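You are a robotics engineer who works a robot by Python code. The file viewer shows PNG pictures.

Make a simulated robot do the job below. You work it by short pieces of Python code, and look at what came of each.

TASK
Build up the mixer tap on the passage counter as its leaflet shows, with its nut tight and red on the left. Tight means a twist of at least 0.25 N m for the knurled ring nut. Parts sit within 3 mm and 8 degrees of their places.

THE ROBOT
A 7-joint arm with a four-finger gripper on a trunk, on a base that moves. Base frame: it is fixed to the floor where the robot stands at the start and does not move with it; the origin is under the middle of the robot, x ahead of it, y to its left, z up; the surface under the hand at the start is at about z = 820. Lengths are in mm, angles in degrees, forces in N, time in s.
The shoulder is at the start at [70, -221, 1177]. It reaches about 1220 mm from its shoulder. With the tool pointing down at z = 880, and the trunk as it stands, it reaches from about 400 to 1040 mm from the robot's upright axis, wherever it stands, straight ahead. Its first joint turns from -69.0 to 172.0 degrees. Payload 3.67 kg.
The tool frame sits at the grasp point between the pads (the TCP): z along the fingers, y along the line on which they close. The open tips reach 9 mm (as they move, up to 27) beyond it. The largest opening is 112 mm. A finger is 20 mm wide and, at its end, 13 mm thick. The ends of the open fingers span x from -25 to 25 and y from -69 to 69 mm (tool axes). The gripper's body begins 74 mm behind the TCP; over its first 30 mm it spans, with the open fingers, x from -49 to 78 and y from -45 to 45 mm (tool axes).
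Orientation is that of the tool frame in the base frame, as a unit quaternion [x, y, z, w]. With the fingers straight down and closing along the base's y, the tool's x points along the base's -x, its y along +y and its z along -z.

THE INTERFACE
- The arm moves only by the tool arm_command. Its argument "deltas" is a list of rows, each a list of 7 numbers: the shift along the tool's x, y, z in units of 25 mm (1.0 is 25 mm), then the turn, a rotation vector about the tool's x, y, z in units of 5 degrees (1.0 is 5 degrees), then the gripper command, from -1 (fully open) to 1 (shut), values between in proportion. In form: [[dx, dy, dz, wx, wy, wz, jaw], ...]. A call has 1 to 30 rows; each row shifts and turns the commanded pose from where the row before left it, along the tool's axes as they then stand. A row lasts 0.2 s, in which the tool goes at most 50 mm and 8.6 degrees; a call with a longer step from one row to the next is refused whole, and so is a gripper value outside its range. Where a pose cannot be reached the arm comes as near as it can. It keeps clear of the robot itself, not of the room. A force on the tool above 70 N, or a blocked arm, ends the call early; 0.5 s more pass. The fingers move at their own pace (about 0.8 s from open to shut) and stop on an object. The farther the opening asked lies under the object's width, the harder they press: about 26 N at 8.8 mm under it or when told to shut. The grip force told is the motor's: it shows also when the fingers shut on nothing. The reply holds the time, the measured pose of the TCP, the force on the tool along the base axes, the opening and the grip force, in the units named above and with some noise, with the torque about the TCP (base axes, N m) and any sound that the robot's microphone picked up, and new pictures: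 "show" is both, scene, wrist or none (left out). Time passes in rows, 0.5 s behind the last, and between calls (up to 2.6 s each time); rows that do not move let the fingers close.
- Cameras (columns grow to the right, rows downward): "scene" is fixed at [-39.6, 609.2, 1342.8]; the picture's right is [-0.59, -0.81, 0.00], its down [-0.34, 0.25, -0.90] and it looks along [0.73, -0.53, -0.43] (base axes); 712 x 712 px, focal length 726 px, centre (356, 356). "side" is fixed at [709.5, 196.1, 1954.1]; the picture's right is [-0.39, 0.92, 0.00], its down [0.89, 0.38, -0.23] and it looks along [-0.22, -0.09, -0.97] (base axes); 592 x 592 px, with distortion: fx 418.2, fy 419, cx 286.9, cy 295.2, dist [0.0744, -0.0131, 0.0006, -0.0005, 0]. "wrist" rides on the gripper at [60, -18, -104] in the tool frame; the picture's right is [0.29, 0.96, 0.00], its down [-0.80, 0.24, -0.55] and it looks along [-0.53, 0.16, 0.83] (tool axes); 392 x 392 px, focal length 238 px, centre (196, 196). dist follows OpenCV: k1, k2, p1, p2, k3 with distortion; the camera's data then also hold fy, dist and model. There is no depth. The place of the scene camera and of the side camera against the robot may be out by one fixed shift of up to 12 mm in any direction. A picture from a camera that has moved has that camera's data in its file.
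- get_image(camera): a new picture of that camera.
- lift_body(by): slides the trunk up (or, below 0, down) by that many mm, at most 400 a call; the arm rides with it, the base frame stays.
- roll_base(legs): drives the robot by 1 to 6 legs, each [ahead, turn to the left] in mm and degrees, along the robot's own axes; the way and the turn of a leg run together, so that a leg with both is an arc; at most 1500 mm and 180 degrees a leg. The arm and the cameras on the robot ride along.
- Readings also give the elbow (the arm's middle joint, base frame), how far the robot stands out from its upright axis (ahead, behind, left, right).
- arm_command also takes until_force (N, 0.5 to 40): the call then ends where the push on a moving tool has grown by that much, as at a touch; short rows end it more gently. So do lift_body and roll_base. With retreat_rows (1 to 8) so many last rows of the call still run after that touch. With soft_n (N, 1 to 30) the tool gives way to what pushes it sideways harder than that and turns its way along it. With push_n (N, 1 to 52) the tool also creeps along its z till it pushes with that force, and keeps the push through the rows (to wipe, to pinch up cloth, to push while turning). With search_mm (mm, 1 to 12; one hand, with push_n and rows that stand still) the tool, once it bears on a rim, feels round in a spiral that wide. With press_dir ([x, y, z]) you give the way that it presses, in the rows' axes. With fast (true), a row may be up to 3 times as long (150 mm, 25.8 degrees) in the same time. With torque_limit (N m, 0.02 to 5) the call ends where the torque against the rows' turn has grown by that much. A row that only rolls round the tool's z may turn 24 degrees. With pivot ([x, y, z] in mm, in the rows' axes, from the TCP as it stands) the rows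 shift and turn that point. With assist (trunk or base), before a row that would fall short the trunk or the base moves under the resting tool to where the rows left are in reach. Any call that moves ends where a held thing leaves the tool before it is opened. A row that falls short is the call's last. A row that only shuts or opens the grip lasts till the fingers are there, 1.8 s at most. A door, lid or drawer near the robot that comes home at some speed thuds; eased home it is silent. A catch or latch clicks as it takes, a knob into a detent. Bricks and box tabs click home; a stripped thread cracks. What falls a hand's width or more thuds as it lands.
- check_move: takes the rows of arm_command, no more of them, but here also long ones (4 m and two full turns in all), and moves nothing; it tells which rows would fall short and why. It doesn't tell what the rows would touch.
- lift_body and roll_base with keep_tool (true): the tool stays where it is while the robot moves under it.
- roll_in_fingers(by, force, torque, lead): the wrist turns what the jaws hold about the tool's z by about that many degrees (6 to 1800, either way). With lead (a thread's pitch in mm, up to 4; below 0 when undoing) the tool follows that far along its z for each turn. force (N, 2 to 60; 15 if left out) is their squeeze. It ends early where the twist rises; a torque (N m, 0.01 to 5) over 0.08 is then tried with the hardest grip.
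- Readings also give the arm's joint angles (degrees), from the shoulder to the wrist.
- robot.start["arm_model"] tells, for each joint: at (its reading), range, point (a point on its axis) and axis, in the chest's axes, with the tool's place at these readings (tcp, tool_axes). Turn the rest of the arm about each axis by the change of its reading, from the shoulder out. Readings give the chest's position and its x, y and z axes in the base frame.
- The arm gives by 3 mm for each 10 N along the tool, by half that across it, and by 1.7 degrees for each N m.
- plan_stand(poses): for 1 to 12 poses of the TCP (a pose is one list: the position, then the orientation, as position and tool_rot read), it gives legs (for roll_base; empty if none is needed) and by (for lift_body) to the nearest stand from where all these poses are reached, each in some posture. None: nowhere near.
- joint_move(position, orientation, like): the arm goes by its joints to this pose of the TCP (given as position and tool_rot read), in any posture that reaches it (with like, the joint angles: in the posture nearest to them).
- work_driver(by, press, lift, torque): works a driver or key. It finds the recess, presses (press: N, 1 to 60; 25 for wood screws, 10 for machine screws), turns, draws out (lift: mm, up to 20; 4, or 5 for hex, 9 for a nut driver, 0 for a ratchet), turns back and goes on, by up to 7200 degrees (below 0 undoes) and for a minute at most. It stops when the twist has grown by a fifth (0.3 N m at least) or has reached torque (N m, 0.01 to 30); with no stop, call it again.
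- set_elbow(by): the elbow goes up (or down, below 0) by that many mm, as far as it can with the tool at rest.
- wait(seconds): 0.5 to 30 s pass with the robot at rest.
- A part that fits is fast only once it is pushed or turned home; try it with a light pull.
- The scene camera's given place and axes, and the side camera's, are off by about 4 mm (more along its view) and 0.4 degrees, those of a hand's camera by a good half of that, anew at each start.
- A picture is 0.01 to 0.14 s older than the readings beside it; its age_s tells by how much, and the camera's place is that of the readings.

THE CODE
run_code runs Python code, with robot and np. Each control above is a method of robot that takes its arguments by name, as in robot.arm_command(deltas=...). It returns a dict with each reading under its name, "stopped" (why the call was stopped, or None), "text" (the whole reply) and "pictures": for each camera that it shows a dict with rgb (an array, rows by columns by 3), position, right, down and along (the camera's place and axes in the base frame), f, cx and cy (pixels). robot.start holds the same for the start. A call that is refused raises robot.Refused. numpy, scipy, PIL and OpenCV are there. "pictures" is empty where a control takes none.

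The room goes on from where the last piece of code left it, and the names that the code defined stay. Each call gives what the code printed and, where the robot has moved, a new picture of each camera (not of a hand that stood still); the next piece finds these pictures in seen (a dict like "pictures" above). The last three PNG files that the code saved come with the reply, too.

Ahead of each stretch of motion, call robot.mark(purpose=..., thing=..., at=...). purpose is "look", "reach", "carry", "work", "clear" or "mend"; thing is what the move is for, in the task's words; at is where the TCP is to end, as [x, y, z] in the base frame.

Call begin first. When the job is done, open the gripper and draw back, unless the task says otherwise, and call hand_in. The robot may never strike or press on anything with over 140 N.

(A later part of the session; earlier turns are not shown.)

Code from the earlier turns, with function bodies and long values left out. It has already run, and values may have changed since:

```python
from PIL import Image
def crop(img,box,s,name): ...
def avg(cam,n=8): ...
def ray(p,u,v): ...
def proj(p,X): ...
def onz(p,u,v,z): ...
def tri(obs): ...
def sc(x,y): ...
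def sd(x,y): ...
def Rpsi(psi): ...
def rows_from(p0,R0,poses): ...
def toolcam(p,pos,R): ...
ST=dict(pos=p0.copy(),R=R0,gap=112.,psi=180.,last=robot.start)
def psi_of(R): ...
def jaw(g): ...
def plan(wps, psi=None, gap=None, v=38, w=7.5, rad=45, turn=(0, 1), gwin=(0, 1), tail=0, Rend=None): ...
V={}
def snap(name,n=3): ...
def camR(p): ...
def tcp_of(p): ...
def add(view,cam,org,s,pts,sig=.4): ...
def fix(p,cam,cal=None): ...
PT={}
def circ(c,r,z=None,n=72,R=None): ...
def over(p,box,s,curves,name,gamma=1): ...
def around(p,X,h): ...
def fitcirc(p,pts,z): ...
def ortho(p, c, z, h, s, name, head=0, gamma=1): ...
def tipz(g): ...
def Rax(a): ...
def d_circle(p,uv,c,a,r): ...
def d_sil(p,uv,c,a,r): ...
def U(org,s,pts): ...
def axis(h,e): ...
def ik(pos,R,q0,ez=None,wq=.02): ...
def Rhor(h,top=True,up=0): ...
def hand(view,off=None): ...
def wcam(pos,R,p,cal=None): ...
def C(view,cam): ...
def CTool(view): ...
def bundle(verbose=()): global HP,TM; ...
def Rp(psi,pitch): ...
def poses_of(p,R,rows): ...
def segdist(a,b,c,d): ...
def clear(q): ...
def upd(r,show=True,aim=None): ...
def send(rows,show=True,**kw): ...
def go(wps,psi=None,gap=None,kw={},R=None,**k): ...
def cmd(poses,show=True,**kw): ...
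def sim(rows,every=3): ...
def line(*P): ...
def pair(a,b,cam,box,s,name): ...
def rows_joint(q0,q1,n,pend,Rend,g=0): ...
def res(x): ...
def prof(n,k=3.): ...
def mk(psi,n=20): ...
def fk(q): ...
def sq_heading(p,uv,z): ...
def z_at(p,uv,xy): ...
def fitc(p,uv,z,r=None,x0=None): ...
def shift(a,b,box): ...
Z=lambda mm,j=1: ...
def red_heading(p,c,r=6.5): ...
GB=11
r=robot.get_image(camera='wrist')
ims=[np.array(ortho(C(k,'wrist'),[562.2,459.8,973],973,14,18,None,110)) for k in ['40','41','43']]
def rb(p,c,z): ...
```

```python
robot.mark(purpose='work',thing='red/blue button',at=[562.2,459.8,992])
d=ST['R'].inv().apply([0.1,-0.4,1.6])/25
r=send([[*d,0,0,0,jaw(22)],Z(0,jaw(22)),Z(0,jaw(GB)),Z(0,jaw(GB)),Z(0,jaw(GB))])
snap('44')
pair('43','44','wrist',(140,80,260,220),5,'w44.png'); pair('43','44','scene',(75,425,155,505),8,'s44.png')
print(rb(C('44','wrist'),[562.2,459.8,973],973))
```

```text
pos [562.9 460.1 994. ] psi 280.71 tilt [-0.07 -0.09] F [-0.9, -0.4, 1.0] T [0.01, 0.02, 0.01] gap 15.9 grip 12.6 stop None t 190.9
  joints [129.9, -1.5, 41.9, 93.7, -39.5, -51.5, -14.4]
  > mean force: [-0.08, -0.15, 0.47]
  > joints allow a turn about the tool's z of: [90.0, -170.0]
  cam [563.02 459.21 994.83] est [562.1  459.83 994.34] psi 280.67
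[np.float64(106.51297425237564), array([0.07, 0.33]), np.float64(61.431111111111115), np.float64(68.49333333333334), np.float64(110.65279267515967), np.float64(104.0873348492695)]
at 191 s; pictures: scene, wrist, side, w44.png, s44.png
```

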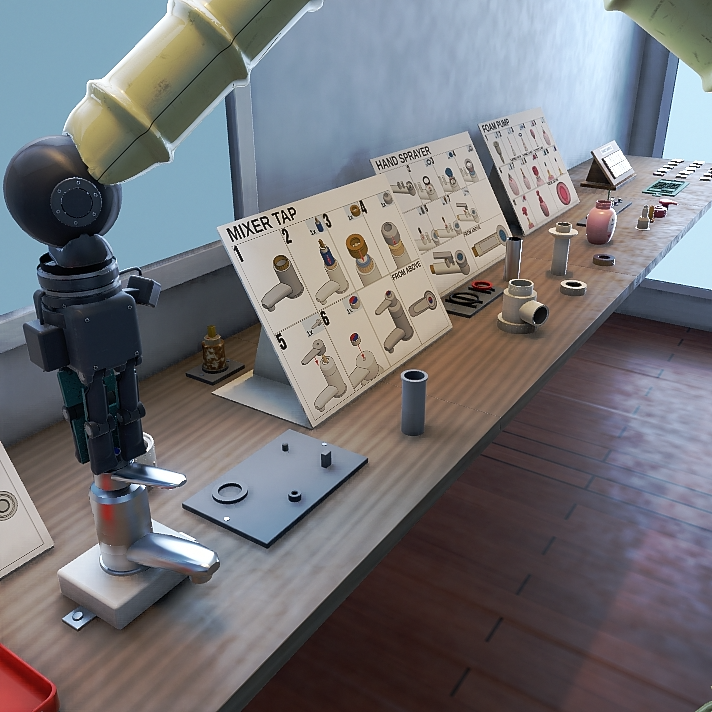

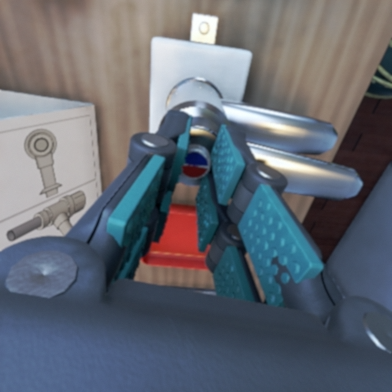

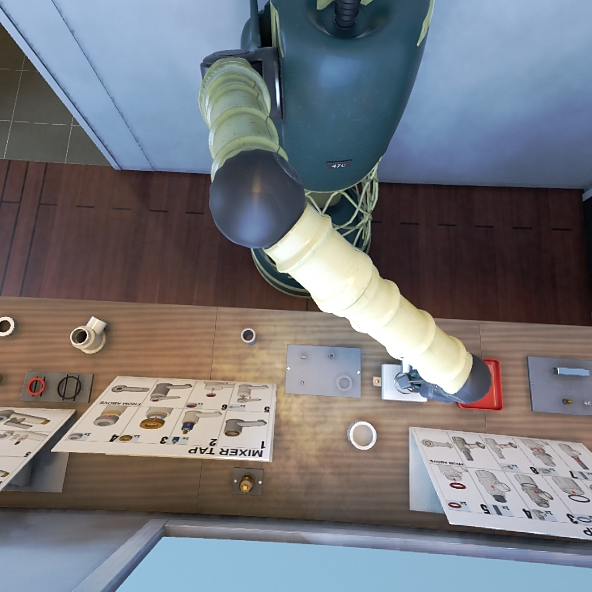

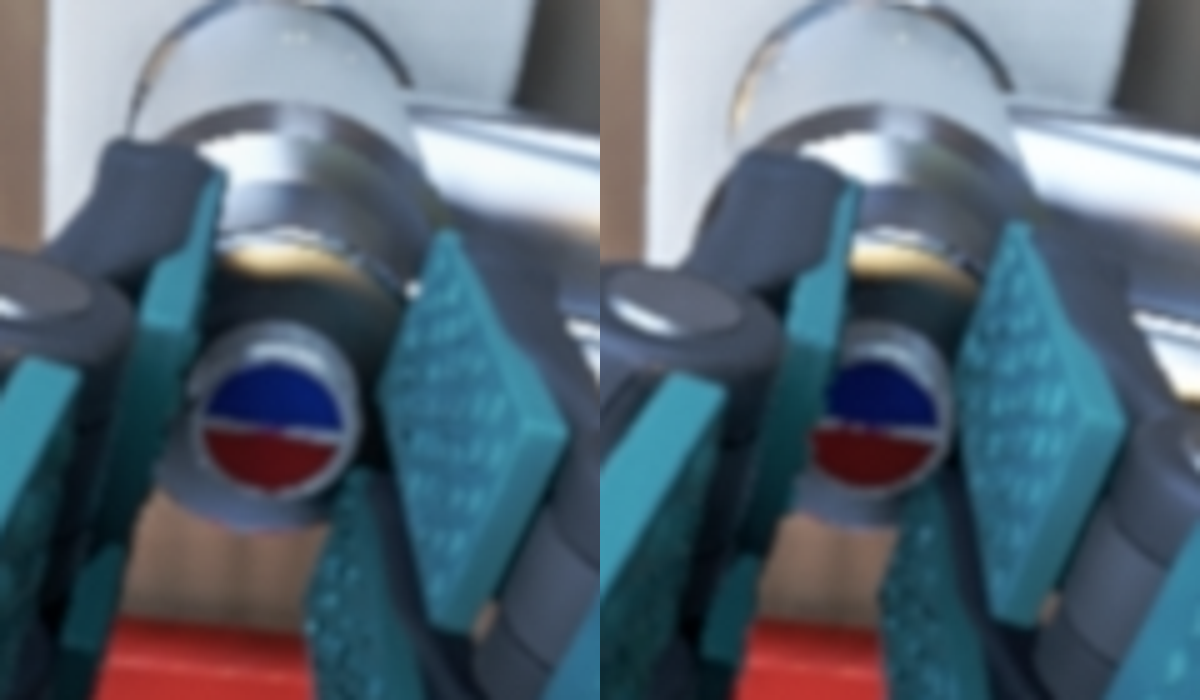

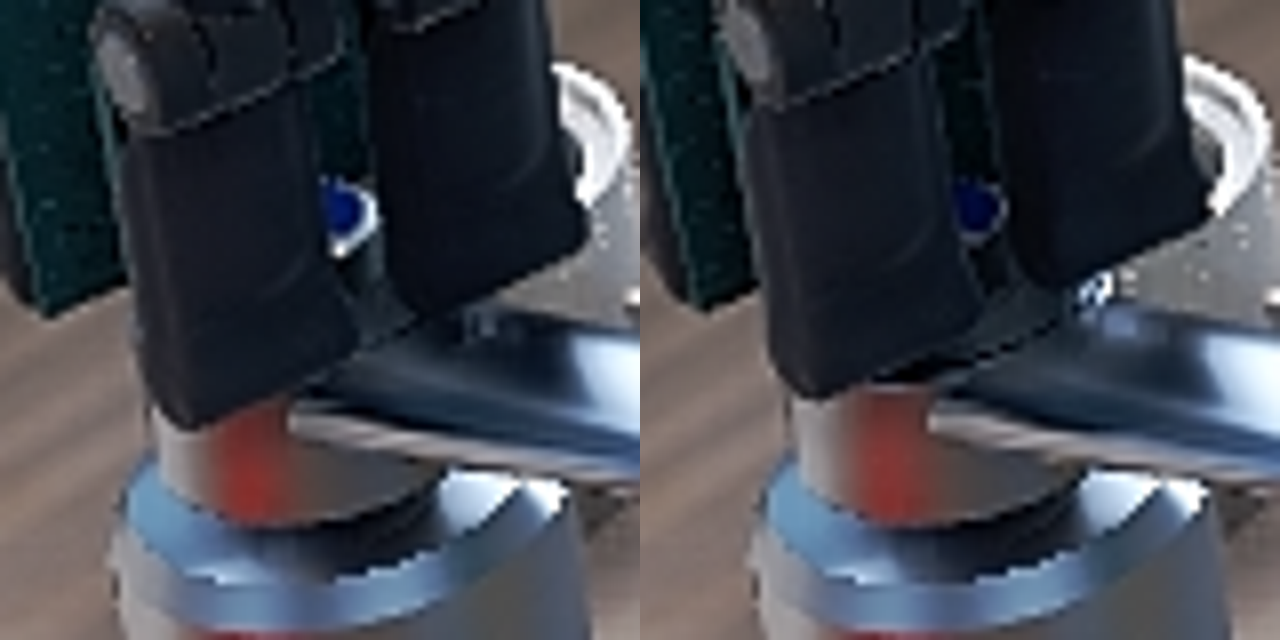

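```python
j=jaw(GB)
r=send([Z(0.7,j)]*5+[Z(0,j)]*3,until_force=10)
print(r['text'])
snap('45')
pair('44','45','wrist',(140,80,260,220),5,'w45.png'); pair('44','45','scene',(75,425,155,505),8,'s45.png')
print(rb(C('45','wrist'),[562.2,459.8,973],973))
print('button',shift(V['44']['wrist'],V['45']['wrist'],(184,148,210,180)),'base',shift(V['44']['wrist'],V['45']['wrist'],(140,5,260,70)))
```

```text
pos [562.8 459.7 993.8] psi 280.71 tilt [0. 0.] F [-0.6, -0.8, 5.5] T [0.01, 0.02, -0.03] gap 15.9 grip 13.0 stop None t 192.7
  joints [129.9, -1.5, 41.8, 93.8, -39.5, -51.3, -14.4]
  > mean force: [-0.28, 0.06, 6.86]
  > joints allow a turn about the tool's z of: [90.0, -170.0]
  cam [562.93 458.86 994.68] est [562.86 459.28 994.24] psi 280.67
time: 192.7
position: [562.8, 459.7, 993.8]
tool_rot: [0.77, -0.638, 0.0, 0.0]
contact_force: [-0.6, -0.8, 5.5]
mean force: [-0.28, 0.06, 6.86]
torque: [0.01, 0.02, -0.03]
finger_gap: 15.9
grip_force: 13.0
joint angles: [129.9, -1.5, 41.8, 93.8, -39.5, -51.3, -14.4]
elbow: [515.5, 68.7, 1492.5]
joints allow a turn about the tool's z of: [90.0, -170.0]
trunk travel left (down, up): [-629.0, 211.0]
robot x, y, heading: [1.7, 2.2, 28.3]
stands out: [779.0, 280.0, 300.0, 300.0]
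chest position: [-0.2, 0.1, 1180.2]
chest axes: [[0.8803, 0.4744, 0.0003], [-0.4744, 0.8803, 0.0002], [-0.0001, -0.0003, 1.0]]
[np.float64(106.58744423213224), array([ 0.02, -0.04]), np.float64(61.23555555555556), np.float64(68.80888888888889), np.float64(110.9511976025786), np.float64(103.55374862439439)]
button [ 0.02 -0.02] base [-0.03  0.18]
at 193 s; pictures: scene, wrist, side, w45.png, s45.png
```

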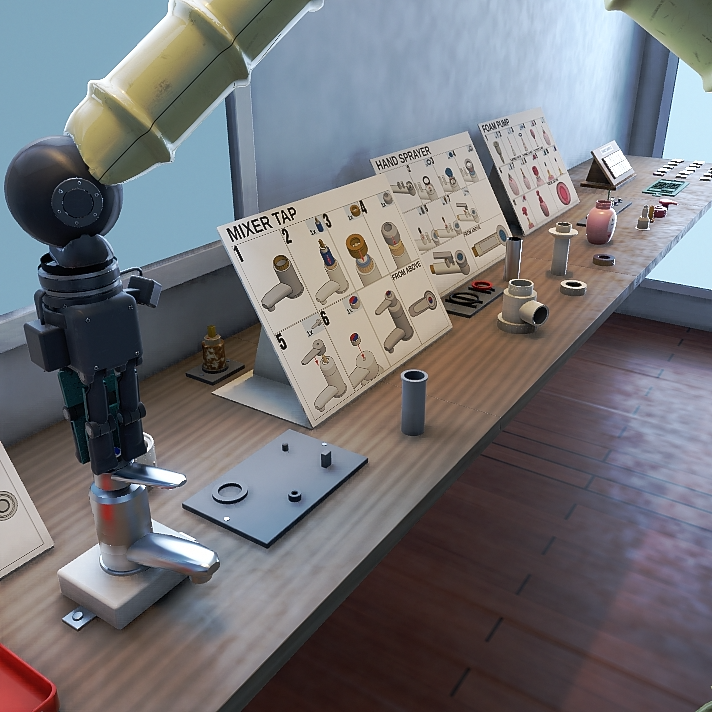

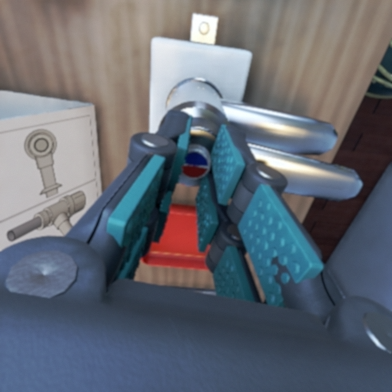

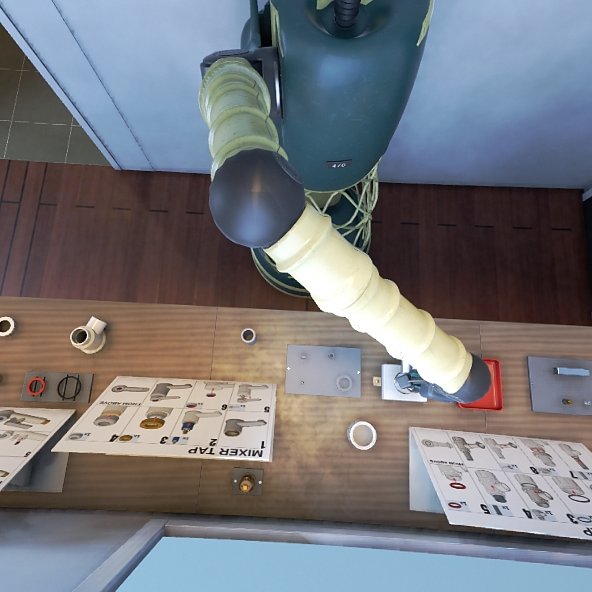

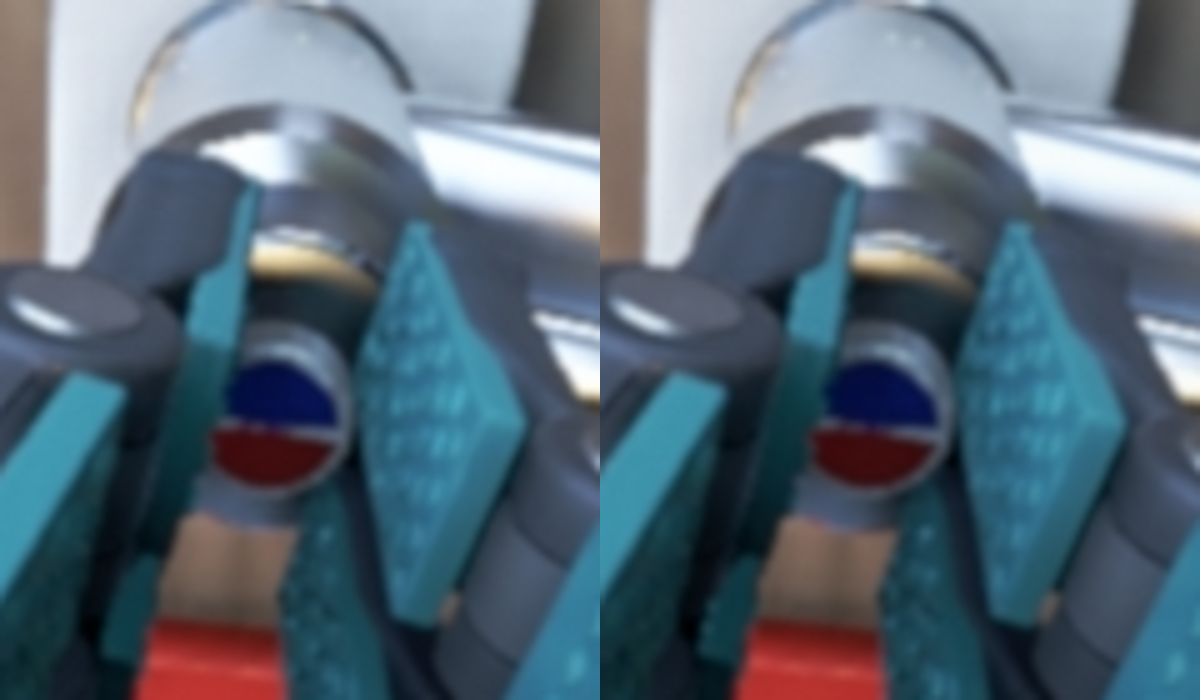

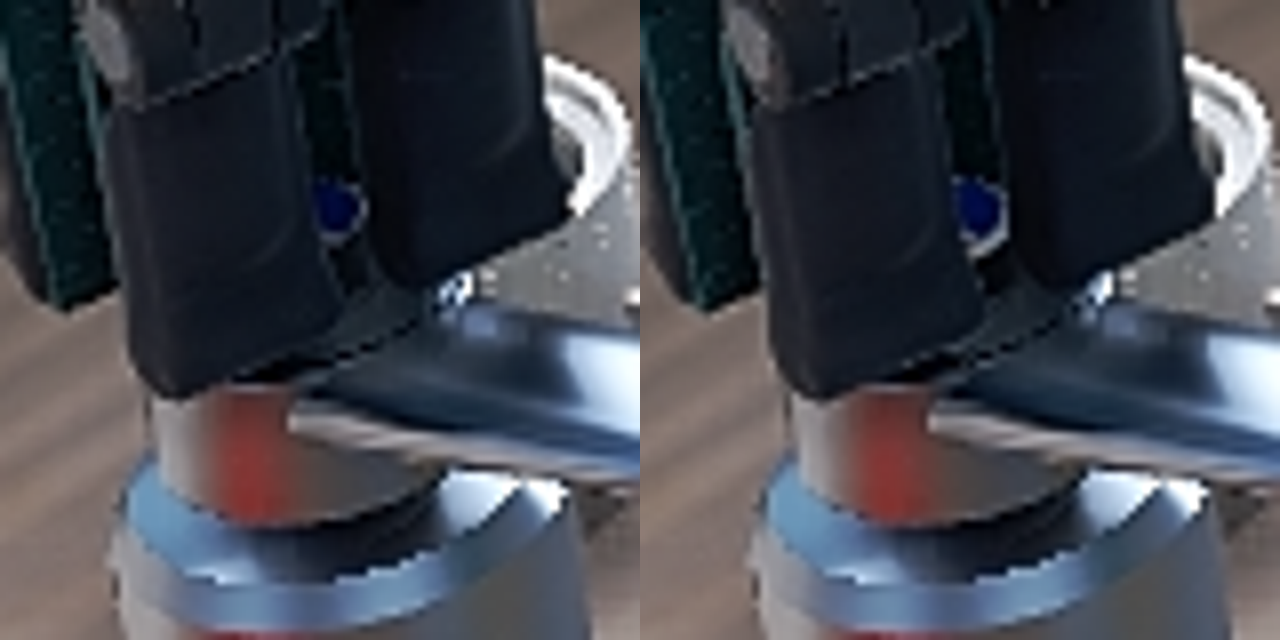

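```python
r=send([Z(0.7,j)]*4+[Z(0,j)]*3,until_force=8)
print(r['text'])
snap('46')
pair('45','46','wrist',(140,80,260,220),5,'w46.png'); pair('45','46','scene',(75,425,155,505),8,'s46.png')
print(rb(C('46','wrist'),[562.2,459.8,973],973))
print('button',shift(V['45']['wrist'],V['46']['wrist'],(184,148,210,180)),'base',shift(V['45']['wrist'],V['46']['wrist'],(140,5,260,70)),'hand in scene',shift(V['44']['scene'],V['46']['scene'],(20,290,150,380)))
```

```text
pos [561.8 459.5 994.1] psi 280.71 tilt [0. 0.] F [-0.8, -0.1, 10.0] T [0.01, 0.01, -0.02] gap 15.9 grip 12.6 stop None t 194.3
  joints [129.8, -1.6, 41.8, 93.7, -39.5, -51.3, -14.4]
  > mean force: [-1.2, 0.39, 9.91]
  > joints allow a turn about the tool's z of: [90.0, -170.0]
  > heard: snap
  cam [563.16 459.53 991.89] est [562.71 459.38 992.06] psi 280.67
time: 194.3
position: [561.8, 459.5, 994.1]
tool_rot: [0.77, -0.638, 0.0, 0.0]
contact_force: [-0.8, -0.1, 10.0]
mean force: [-1.2, 0.39, 9.91]
torque: [0.01, 0.01, -0.02]
finger_gap: 15.9
grip_force: 12.6
joint angles: [129.8, -1.6, 41.8, 93.7, -39.5, -51.3, -14.4]
elbow: [513.6, 72.3, 1491.0]
joints allow a turn about the tool's z of: [90.0, -170.0]
trunk travel left (down, up): [-629.0, 211.0]
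robot x, y, heading: [1.7, 2.2, 28.3]
stands out: [779.0, 280.0, 300.0, 300.0]
chest position: [-0.5, -1.5, 1180.9]
chest axes: [[0.8803, 0.4744, 0.0005], [-0.4744, 0.8803, 0.0002], [-0.0003, -0.0004, 1.0]]
heard: snap
[np.float64(106.27341908913348), array([ 0.75, -0.63]), np.float64(58.404444444444444), np.float64(65.55111111111111), np.float64(110.54462313715231), np.float64(104.50888479644598)]
button [0.1 0.1] base [-0.4  -0.57] hand in scene [0.79 1.46]
at 194 s; pictures: scene, wrist, side, w46.png, s46.png
```

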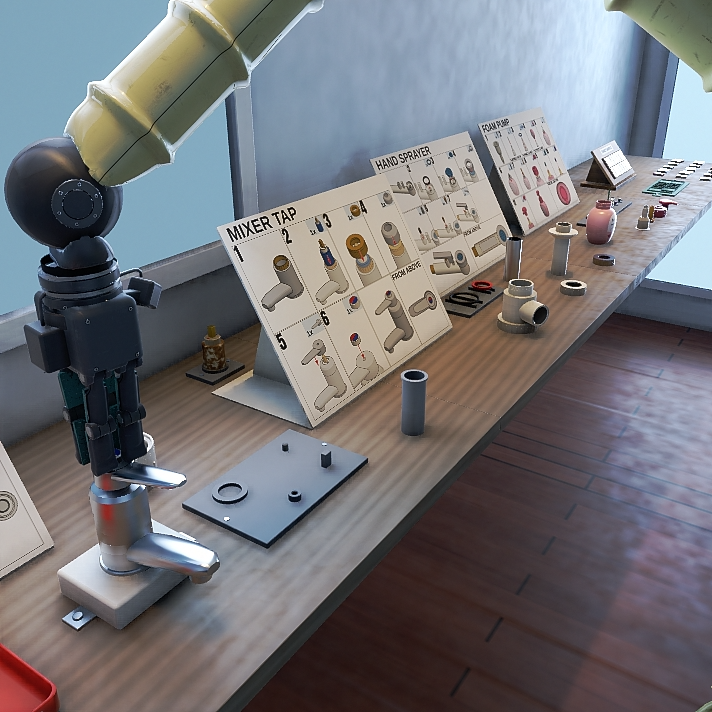

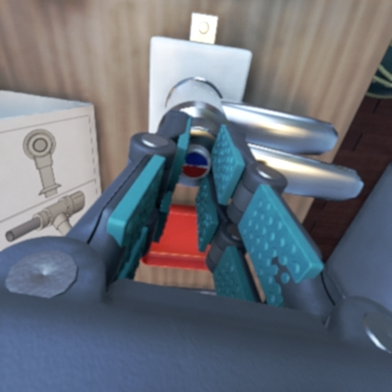

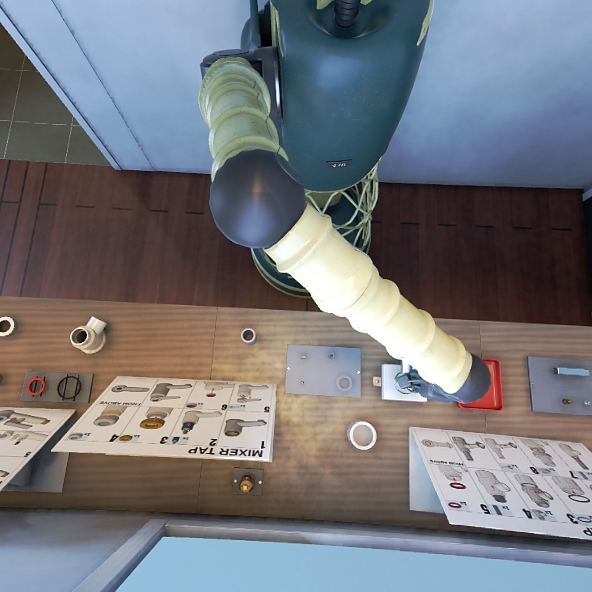

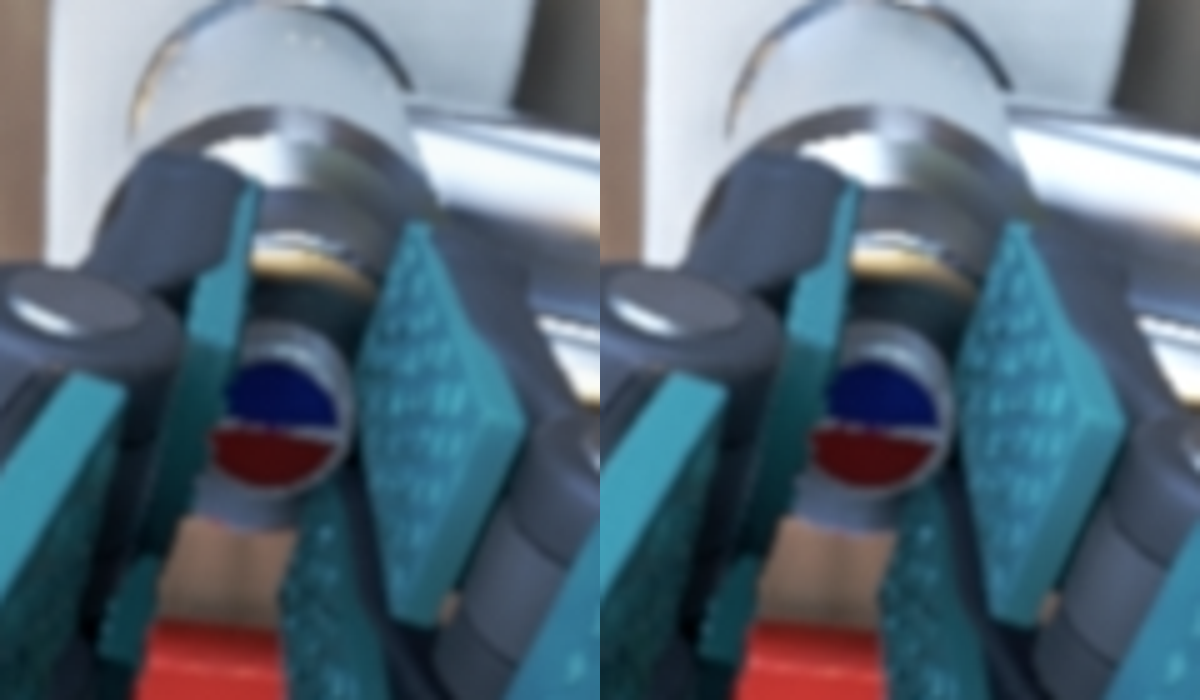

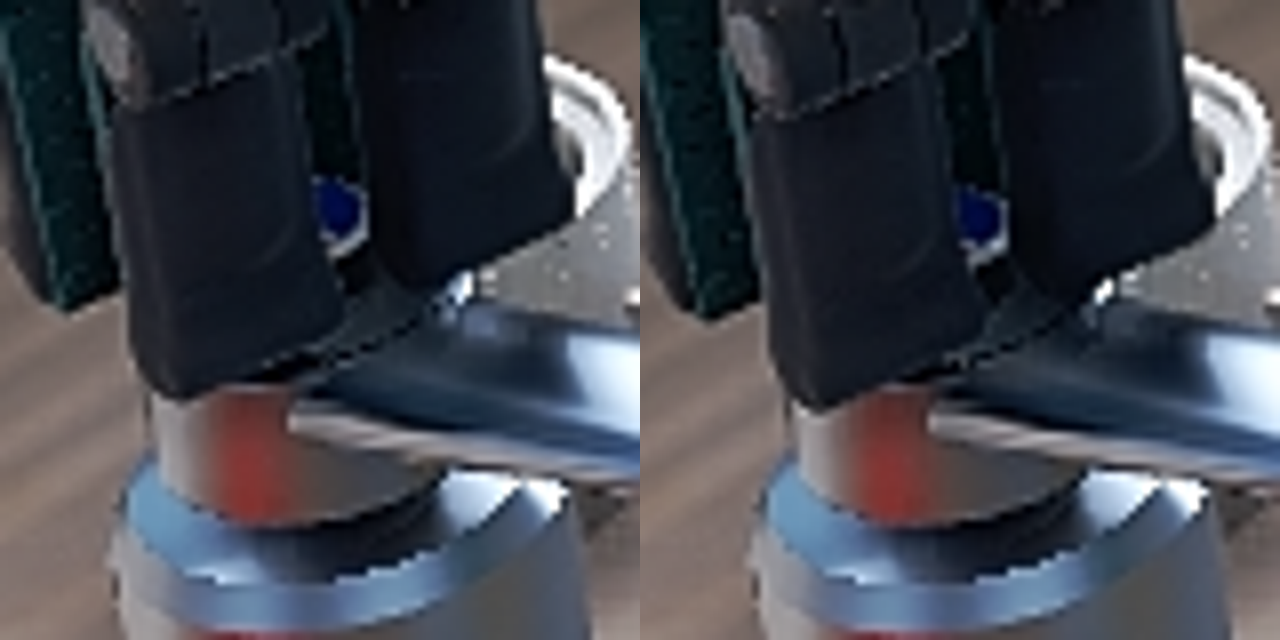

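```python
robot.mark(purpose='work',thing='red/blue button (light pull check)',at=[562.2,459.8,993])
r=send([Z(-2,j),Z(-2,j),Z(-1.2,j),Z(-0.7,j)]+[Z(0,j)]*4)
snap('47')
pair('46','47','wrist',(140,80,260,220),5,'w47.png'); pair('46','47','scene',(75,425,155,505),8,'s47.png')
print('button',shift(V['46']['wrist'],V['47']['wrist'],(184,148,210,180)),'base',shift(V['46']['wrist'],V['47']['wrist'],(140,5,260,70)),'hand in scene vs 44',shift(V['44']['scene'],V['47']['scene'],(20,290,150,380)))
```

```text
pos [561.8 459.5 994.1] psi 280.71 tilt [-0.07 -0.09] F [-0.8, 0.1, -0.1] T [0.0, 0.06, -0.01] gap 15.9 grip 13.1 stop None t 196.0
  joints [129.9, -1.6, 41.8, 93.7, -39.4, -51.4, -14.5]
  > mean force: [-1.06, 0.01, -0.1]
  > joints allow a turn about the tool's z of: [90.0, -170.0]
  cam [561.31 460.02 992.19] est [561.56 459.76 993.14] psi 280.66
button [-0.08 -0.01] base [-0.4   0.23] hand in scene vs 44 [0.37 1.44]
at 196 s; pictures: scene, wrist, side, w47.png, s47.png
```

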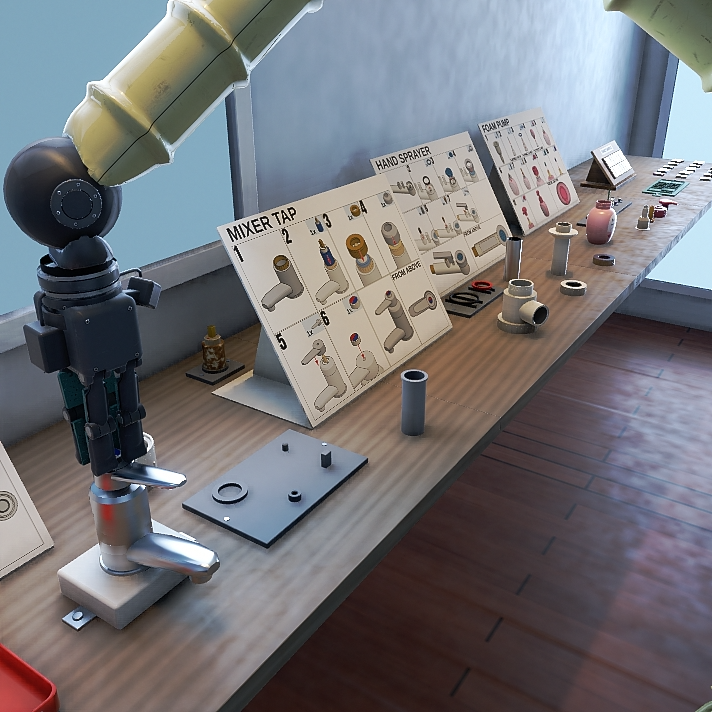

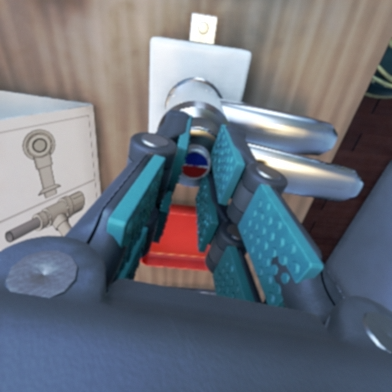

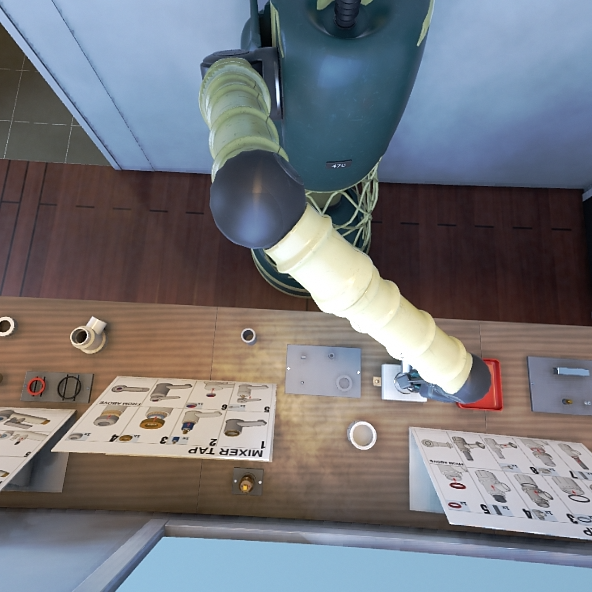

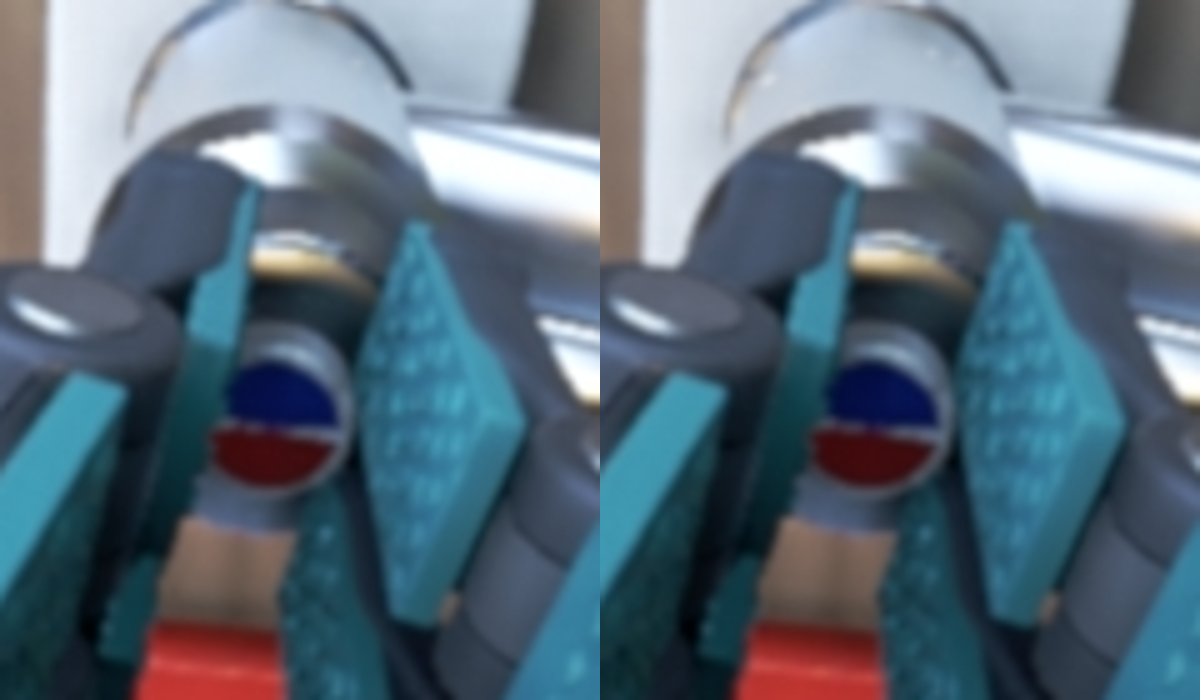

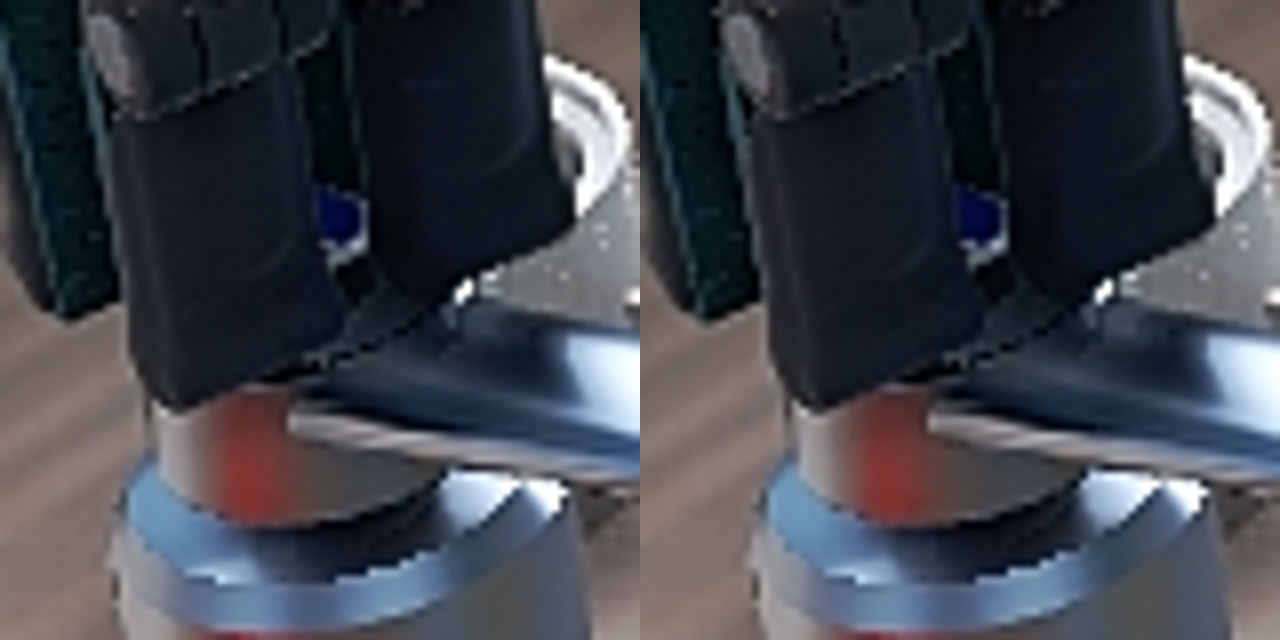

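```python
r=send([Z(-0.5,j),Z(-0.5,j)]+[Z(0,j)]*4)
snap('48')
pair('47','48','wrist',(140,80,260,220),5,'w48.png'); pair('47','48','scene',(75,425,155,505),8,'s48.png')
print('button',shift(V['47']['wrist'],V['48']['wrist'],(184,148,210,180)),'base',shift(V['47']['wrist'],V['48']['wrist'],(140,5,260,70)),'hand in scene vs 44',shift(V['44']['scene'],V['48']['scene'],(20,290,150,380)))
```

```text
pos [561.2 459.3 994.9] psi 280.71 tilt [-0.09  0.07] F [0.3, 0.4, 0.7] T [0.04, 0.02, -0.03] gap 15.9 grip 11.9 stop None t 197.3
  joints [130.1, -1.5, 41.8, 93.8, -39.4, -51.4, -14.4]
  > mean force: [-0.17, 0.41, 0.06]
  > joints allow a turn about the tool's z of: [90.0, -170.0]
  > heard: pop
  cam [562.63 459.68 995.14] est [561.7  459.65 994.49] psi 280.68
button [ 0.13 -0.02] base [0.26 0.57] hand in scene vs 44 [ 0.78 -0.65]
at 197 s; pictures: scene, wrist, side, w48.png, s48.png
```

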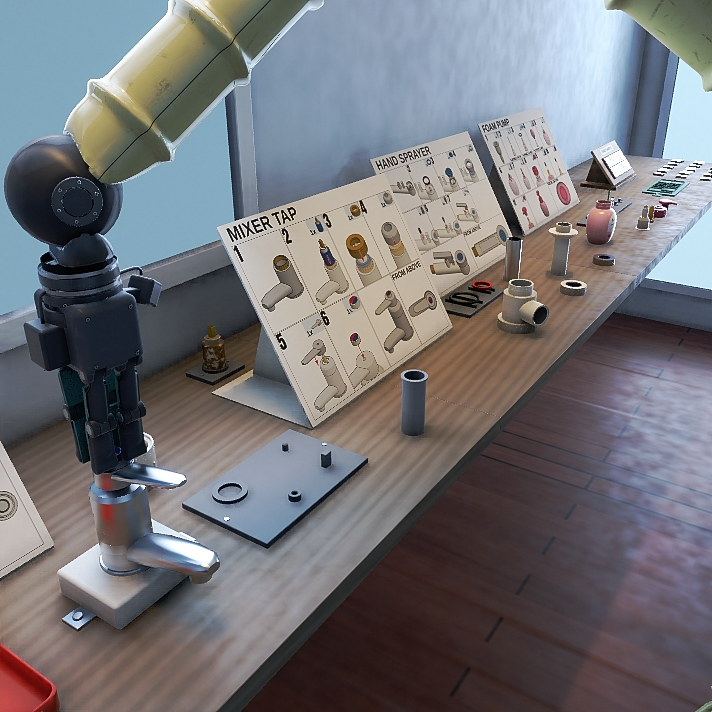

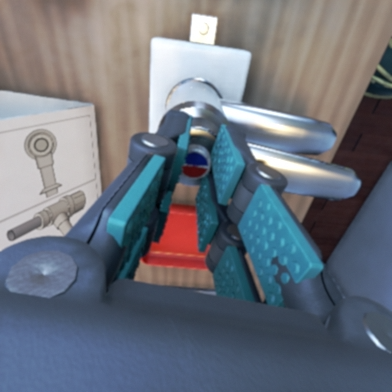

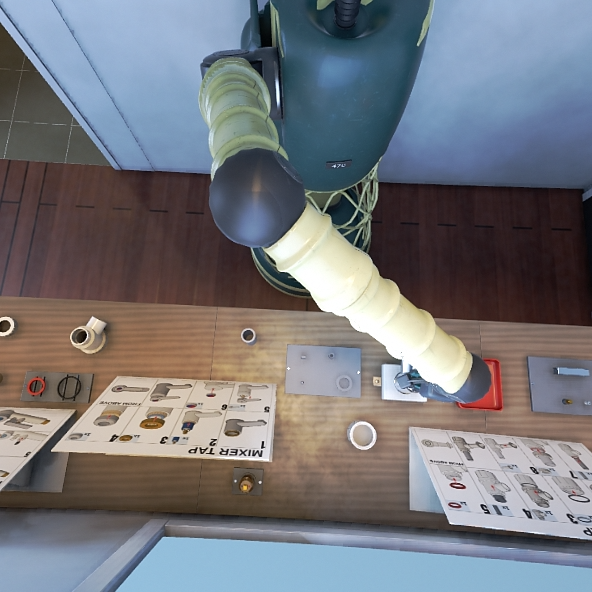

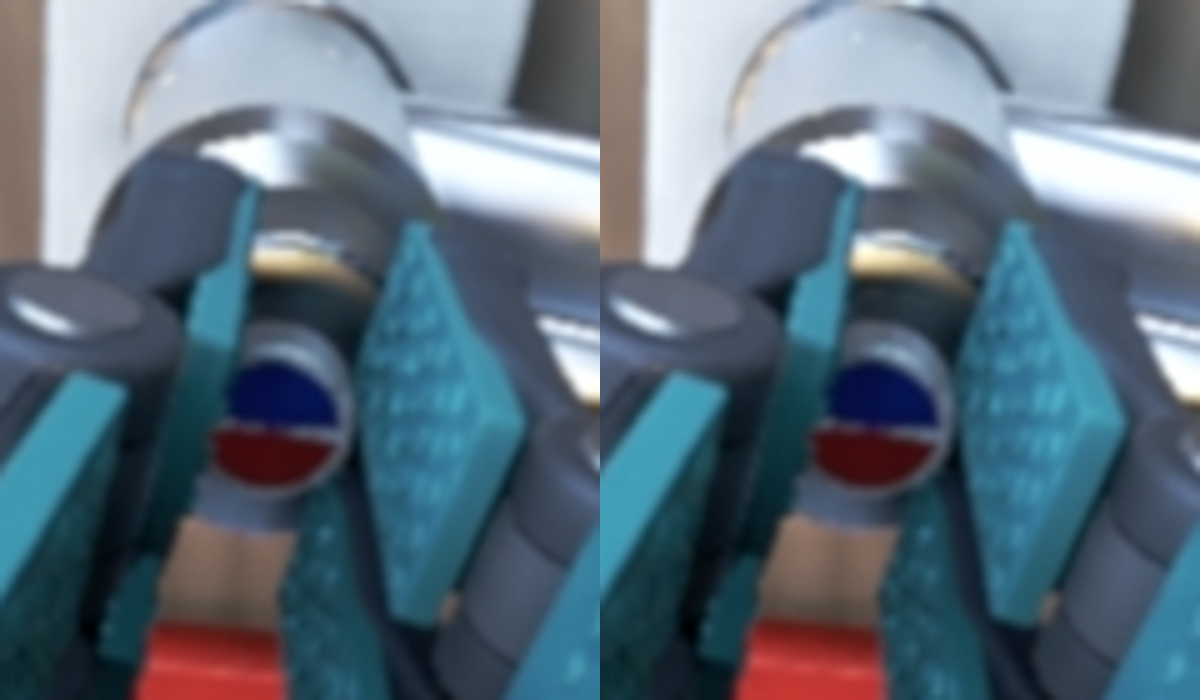

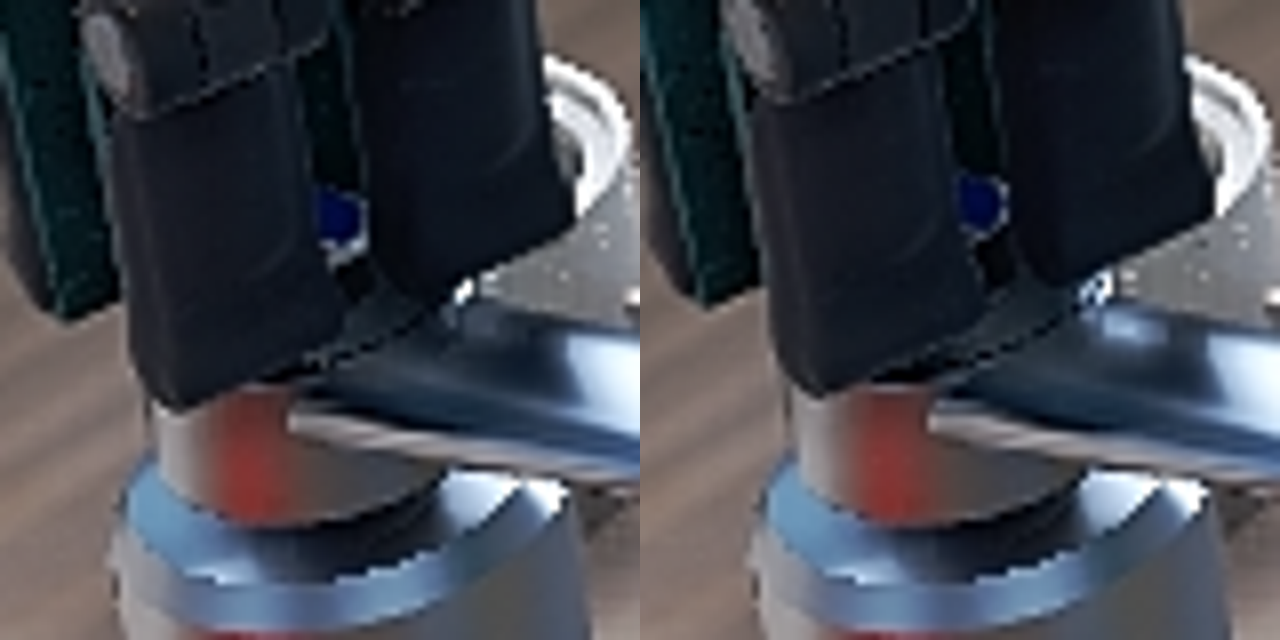

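```python
p=C('44','scene'); a=proj(p,np.array([[562,460,1090.],[562,460,1089.],[563,460,1090],[562,461,1090]])); print('px per mm down',a[1]-a[0],'x',a[2]-a[0],'y',a[3]-a[0])
for k in ['39','40','41','42','44','45','46','47','48']:
    try: s1=shift(V['44']['scene'],V[k]['scene'],(20,290,150,380))
    except Exception as e: s1=None
    try: s2=shift(V['44']['wrist'],V[k]['wrist'],(184,148,210,180))
    except Exception as e: s2=None
    s3=shift(V['44']['scene'],V[k]['scene'],(135,462,195,495))
    s4=shift(V['44']['scene'],V[k]['scene'],(85,490,160,560))
    print(k,V[k]['pos'],'hand',s1,'button in wrist',s2,'lever',s3,'cap',s4)
print(PT.keys()); print({k:v for k,v in PT.items() if 'but' in k.lower() or 'hub' in k.lower()})
crop(V['39']['scene']['rgb'],(75,415,155,505),10,'s39.png')
crop(V['48']['scene']['rgb'],(325,285,445,395),8,'leaf.png')
```

```text
px per mm down [0.19 1.05] x [-0.37 -0.38] y [-1.16  0.29]
39 [ 562.48  459.94 1005.78] hand [ -3.11 -11.99] button in wrist [0.31 2.56] lever [-0.22  0.09] cap [ 0.03 -0.08]
40 [562.26 460.2  992.04] hand [0.22 2.77] button in wrist [0.16 2.66] lever [-0.19 -0.06] cap [-0.01  0.01]
41 [562.53 459.93 991.68] hand [0.78 3.01] button in wrist [0.13 2.67] lever [-0.17 -0.03] cap [-0.01  0.01]
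42 [561.42 460.35 992.69] hand [-0.05  2.06] button in wrist [0.31 0.47] lever [ 0.31 -0.  ] cap [ 0.   -0.02]
44 [562.1  459.83 994.34] hand [0. 0.] button in wrist [-0. -0.] lever [ 0. -0.] cap [0. 0.]
45 [562.86 459.28 994.24] hand [0.76 0.14] button in wrist [ 0.02 -0.02] lever [ 0.11 -0.02] cap [ 0.02 -0.03]
46 [562.71 459.38 992.06] hand [0.79 1.46] button in wrist [0.11 0.11] lever [-0.   -0.01] cap [ 0.01 -0.01]
47 [561.56 459.76 993.14] hand [0.37 1.44] button in wrist [0.04 0.09] lever [ 0.02 -0.03] cap [ 0.01 -0.01]
48 [561.7  459.65 994.49] hand [ 0.78 -0.65] button in wrist [0.18 0.08] lever [0.19 0.01] cap [ 0.02 -0.01]
dict_keys(['body', 'bolt1', 'bolt2', 'btn', 'c1', 'c2', 'c3', 'c4', 'cup', 'dome', 'l1', 'l2', 'l3', 'l4', 'lever', 'nut', 'pipe', 'red', 'scr', 'scr2', 'stem', 'blue', 'stem9', 'blue11', 'red11', 'stem11', 'blueF', 'hub33', 'stemF', 'hubF'])
{'hub33': array([562.42, 459.63, 991.54]), 'hubF': array([561.85, 459.79, 966.31])}
at 197 s; pictures: s39.png, leaf.png
```

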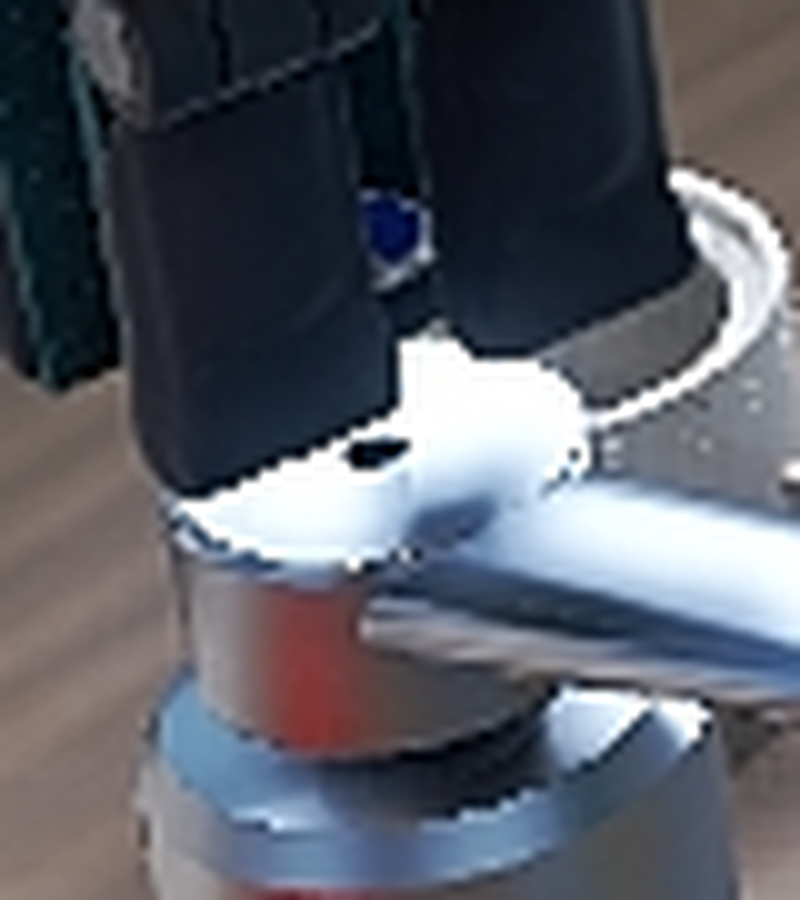

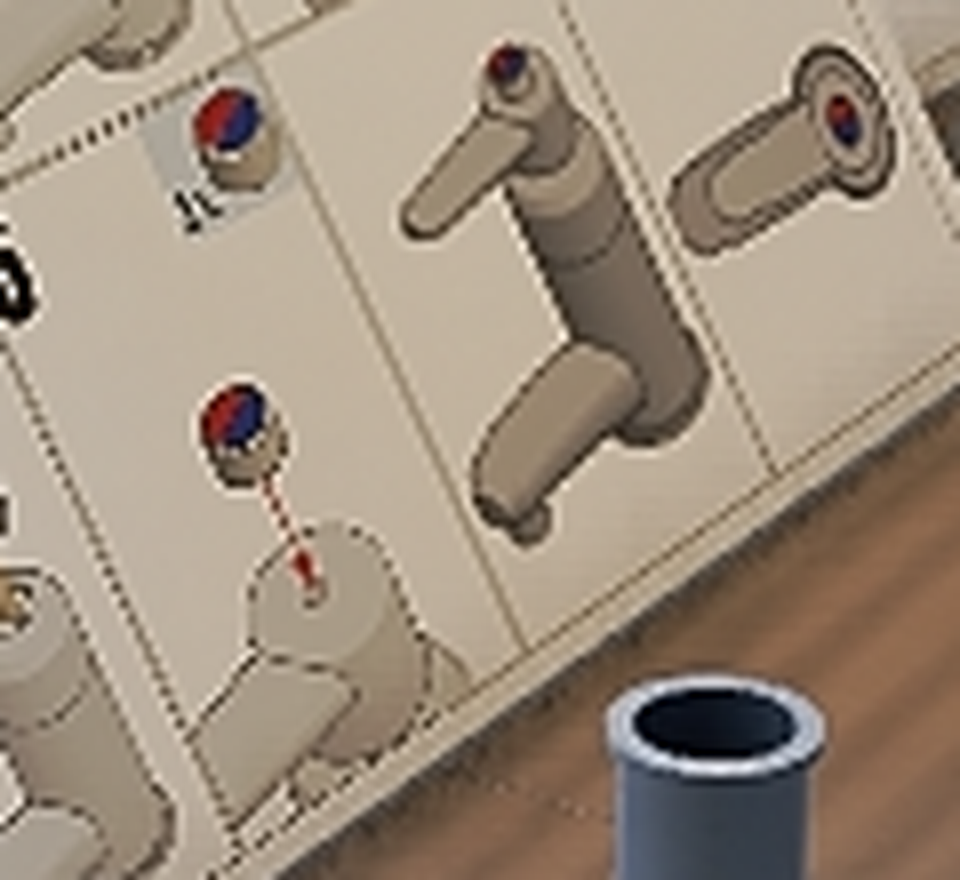

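```python
robot.mark(purpose='work',thing='red/blue button (lift clear, to press it home again)',at=[562.2,459.8,1008])
r=send([Z(-3,j),Z(-5,j),Z(-5.5,j)])
snap('49')
pair('48','49','wrist',(140,80,260,220),5,'w49.png'); pair('48','49','scene',(75,415,155,505),8,'s49.png')
print('button',shift(V['48']['wrist'],V['49']['wrist'],(186,152,208,178)),'hand in scene vs 39',shift(V['39']['scene'],V['49']['scene'],(20,280,150,370)))
```

```text
pos [ 561.2  459.5 1008.7] psi 280.71 tilt [0. 0.] F [0.4, -0.6, 0.5] T [0.01, -0.01, 0.0] gap 15.9 grip 12.7 stop None t 198.3
  joints [130.9, -1.2, 42.3, 93.7, -38.8, -52.5, -14.8]
  > joints allow a turn about the tool's z of: [90.0, -170.0]
  cam [ 560.27  459.88 1008.17] est [ 561.33  459.67 1008.17] psi 280.66
button [0.07 0.01] hand in scene vs 39 [ 0.76 -3.39]
at 198 s; pictures: scene, wrist, side, w49.png, s49.png
```

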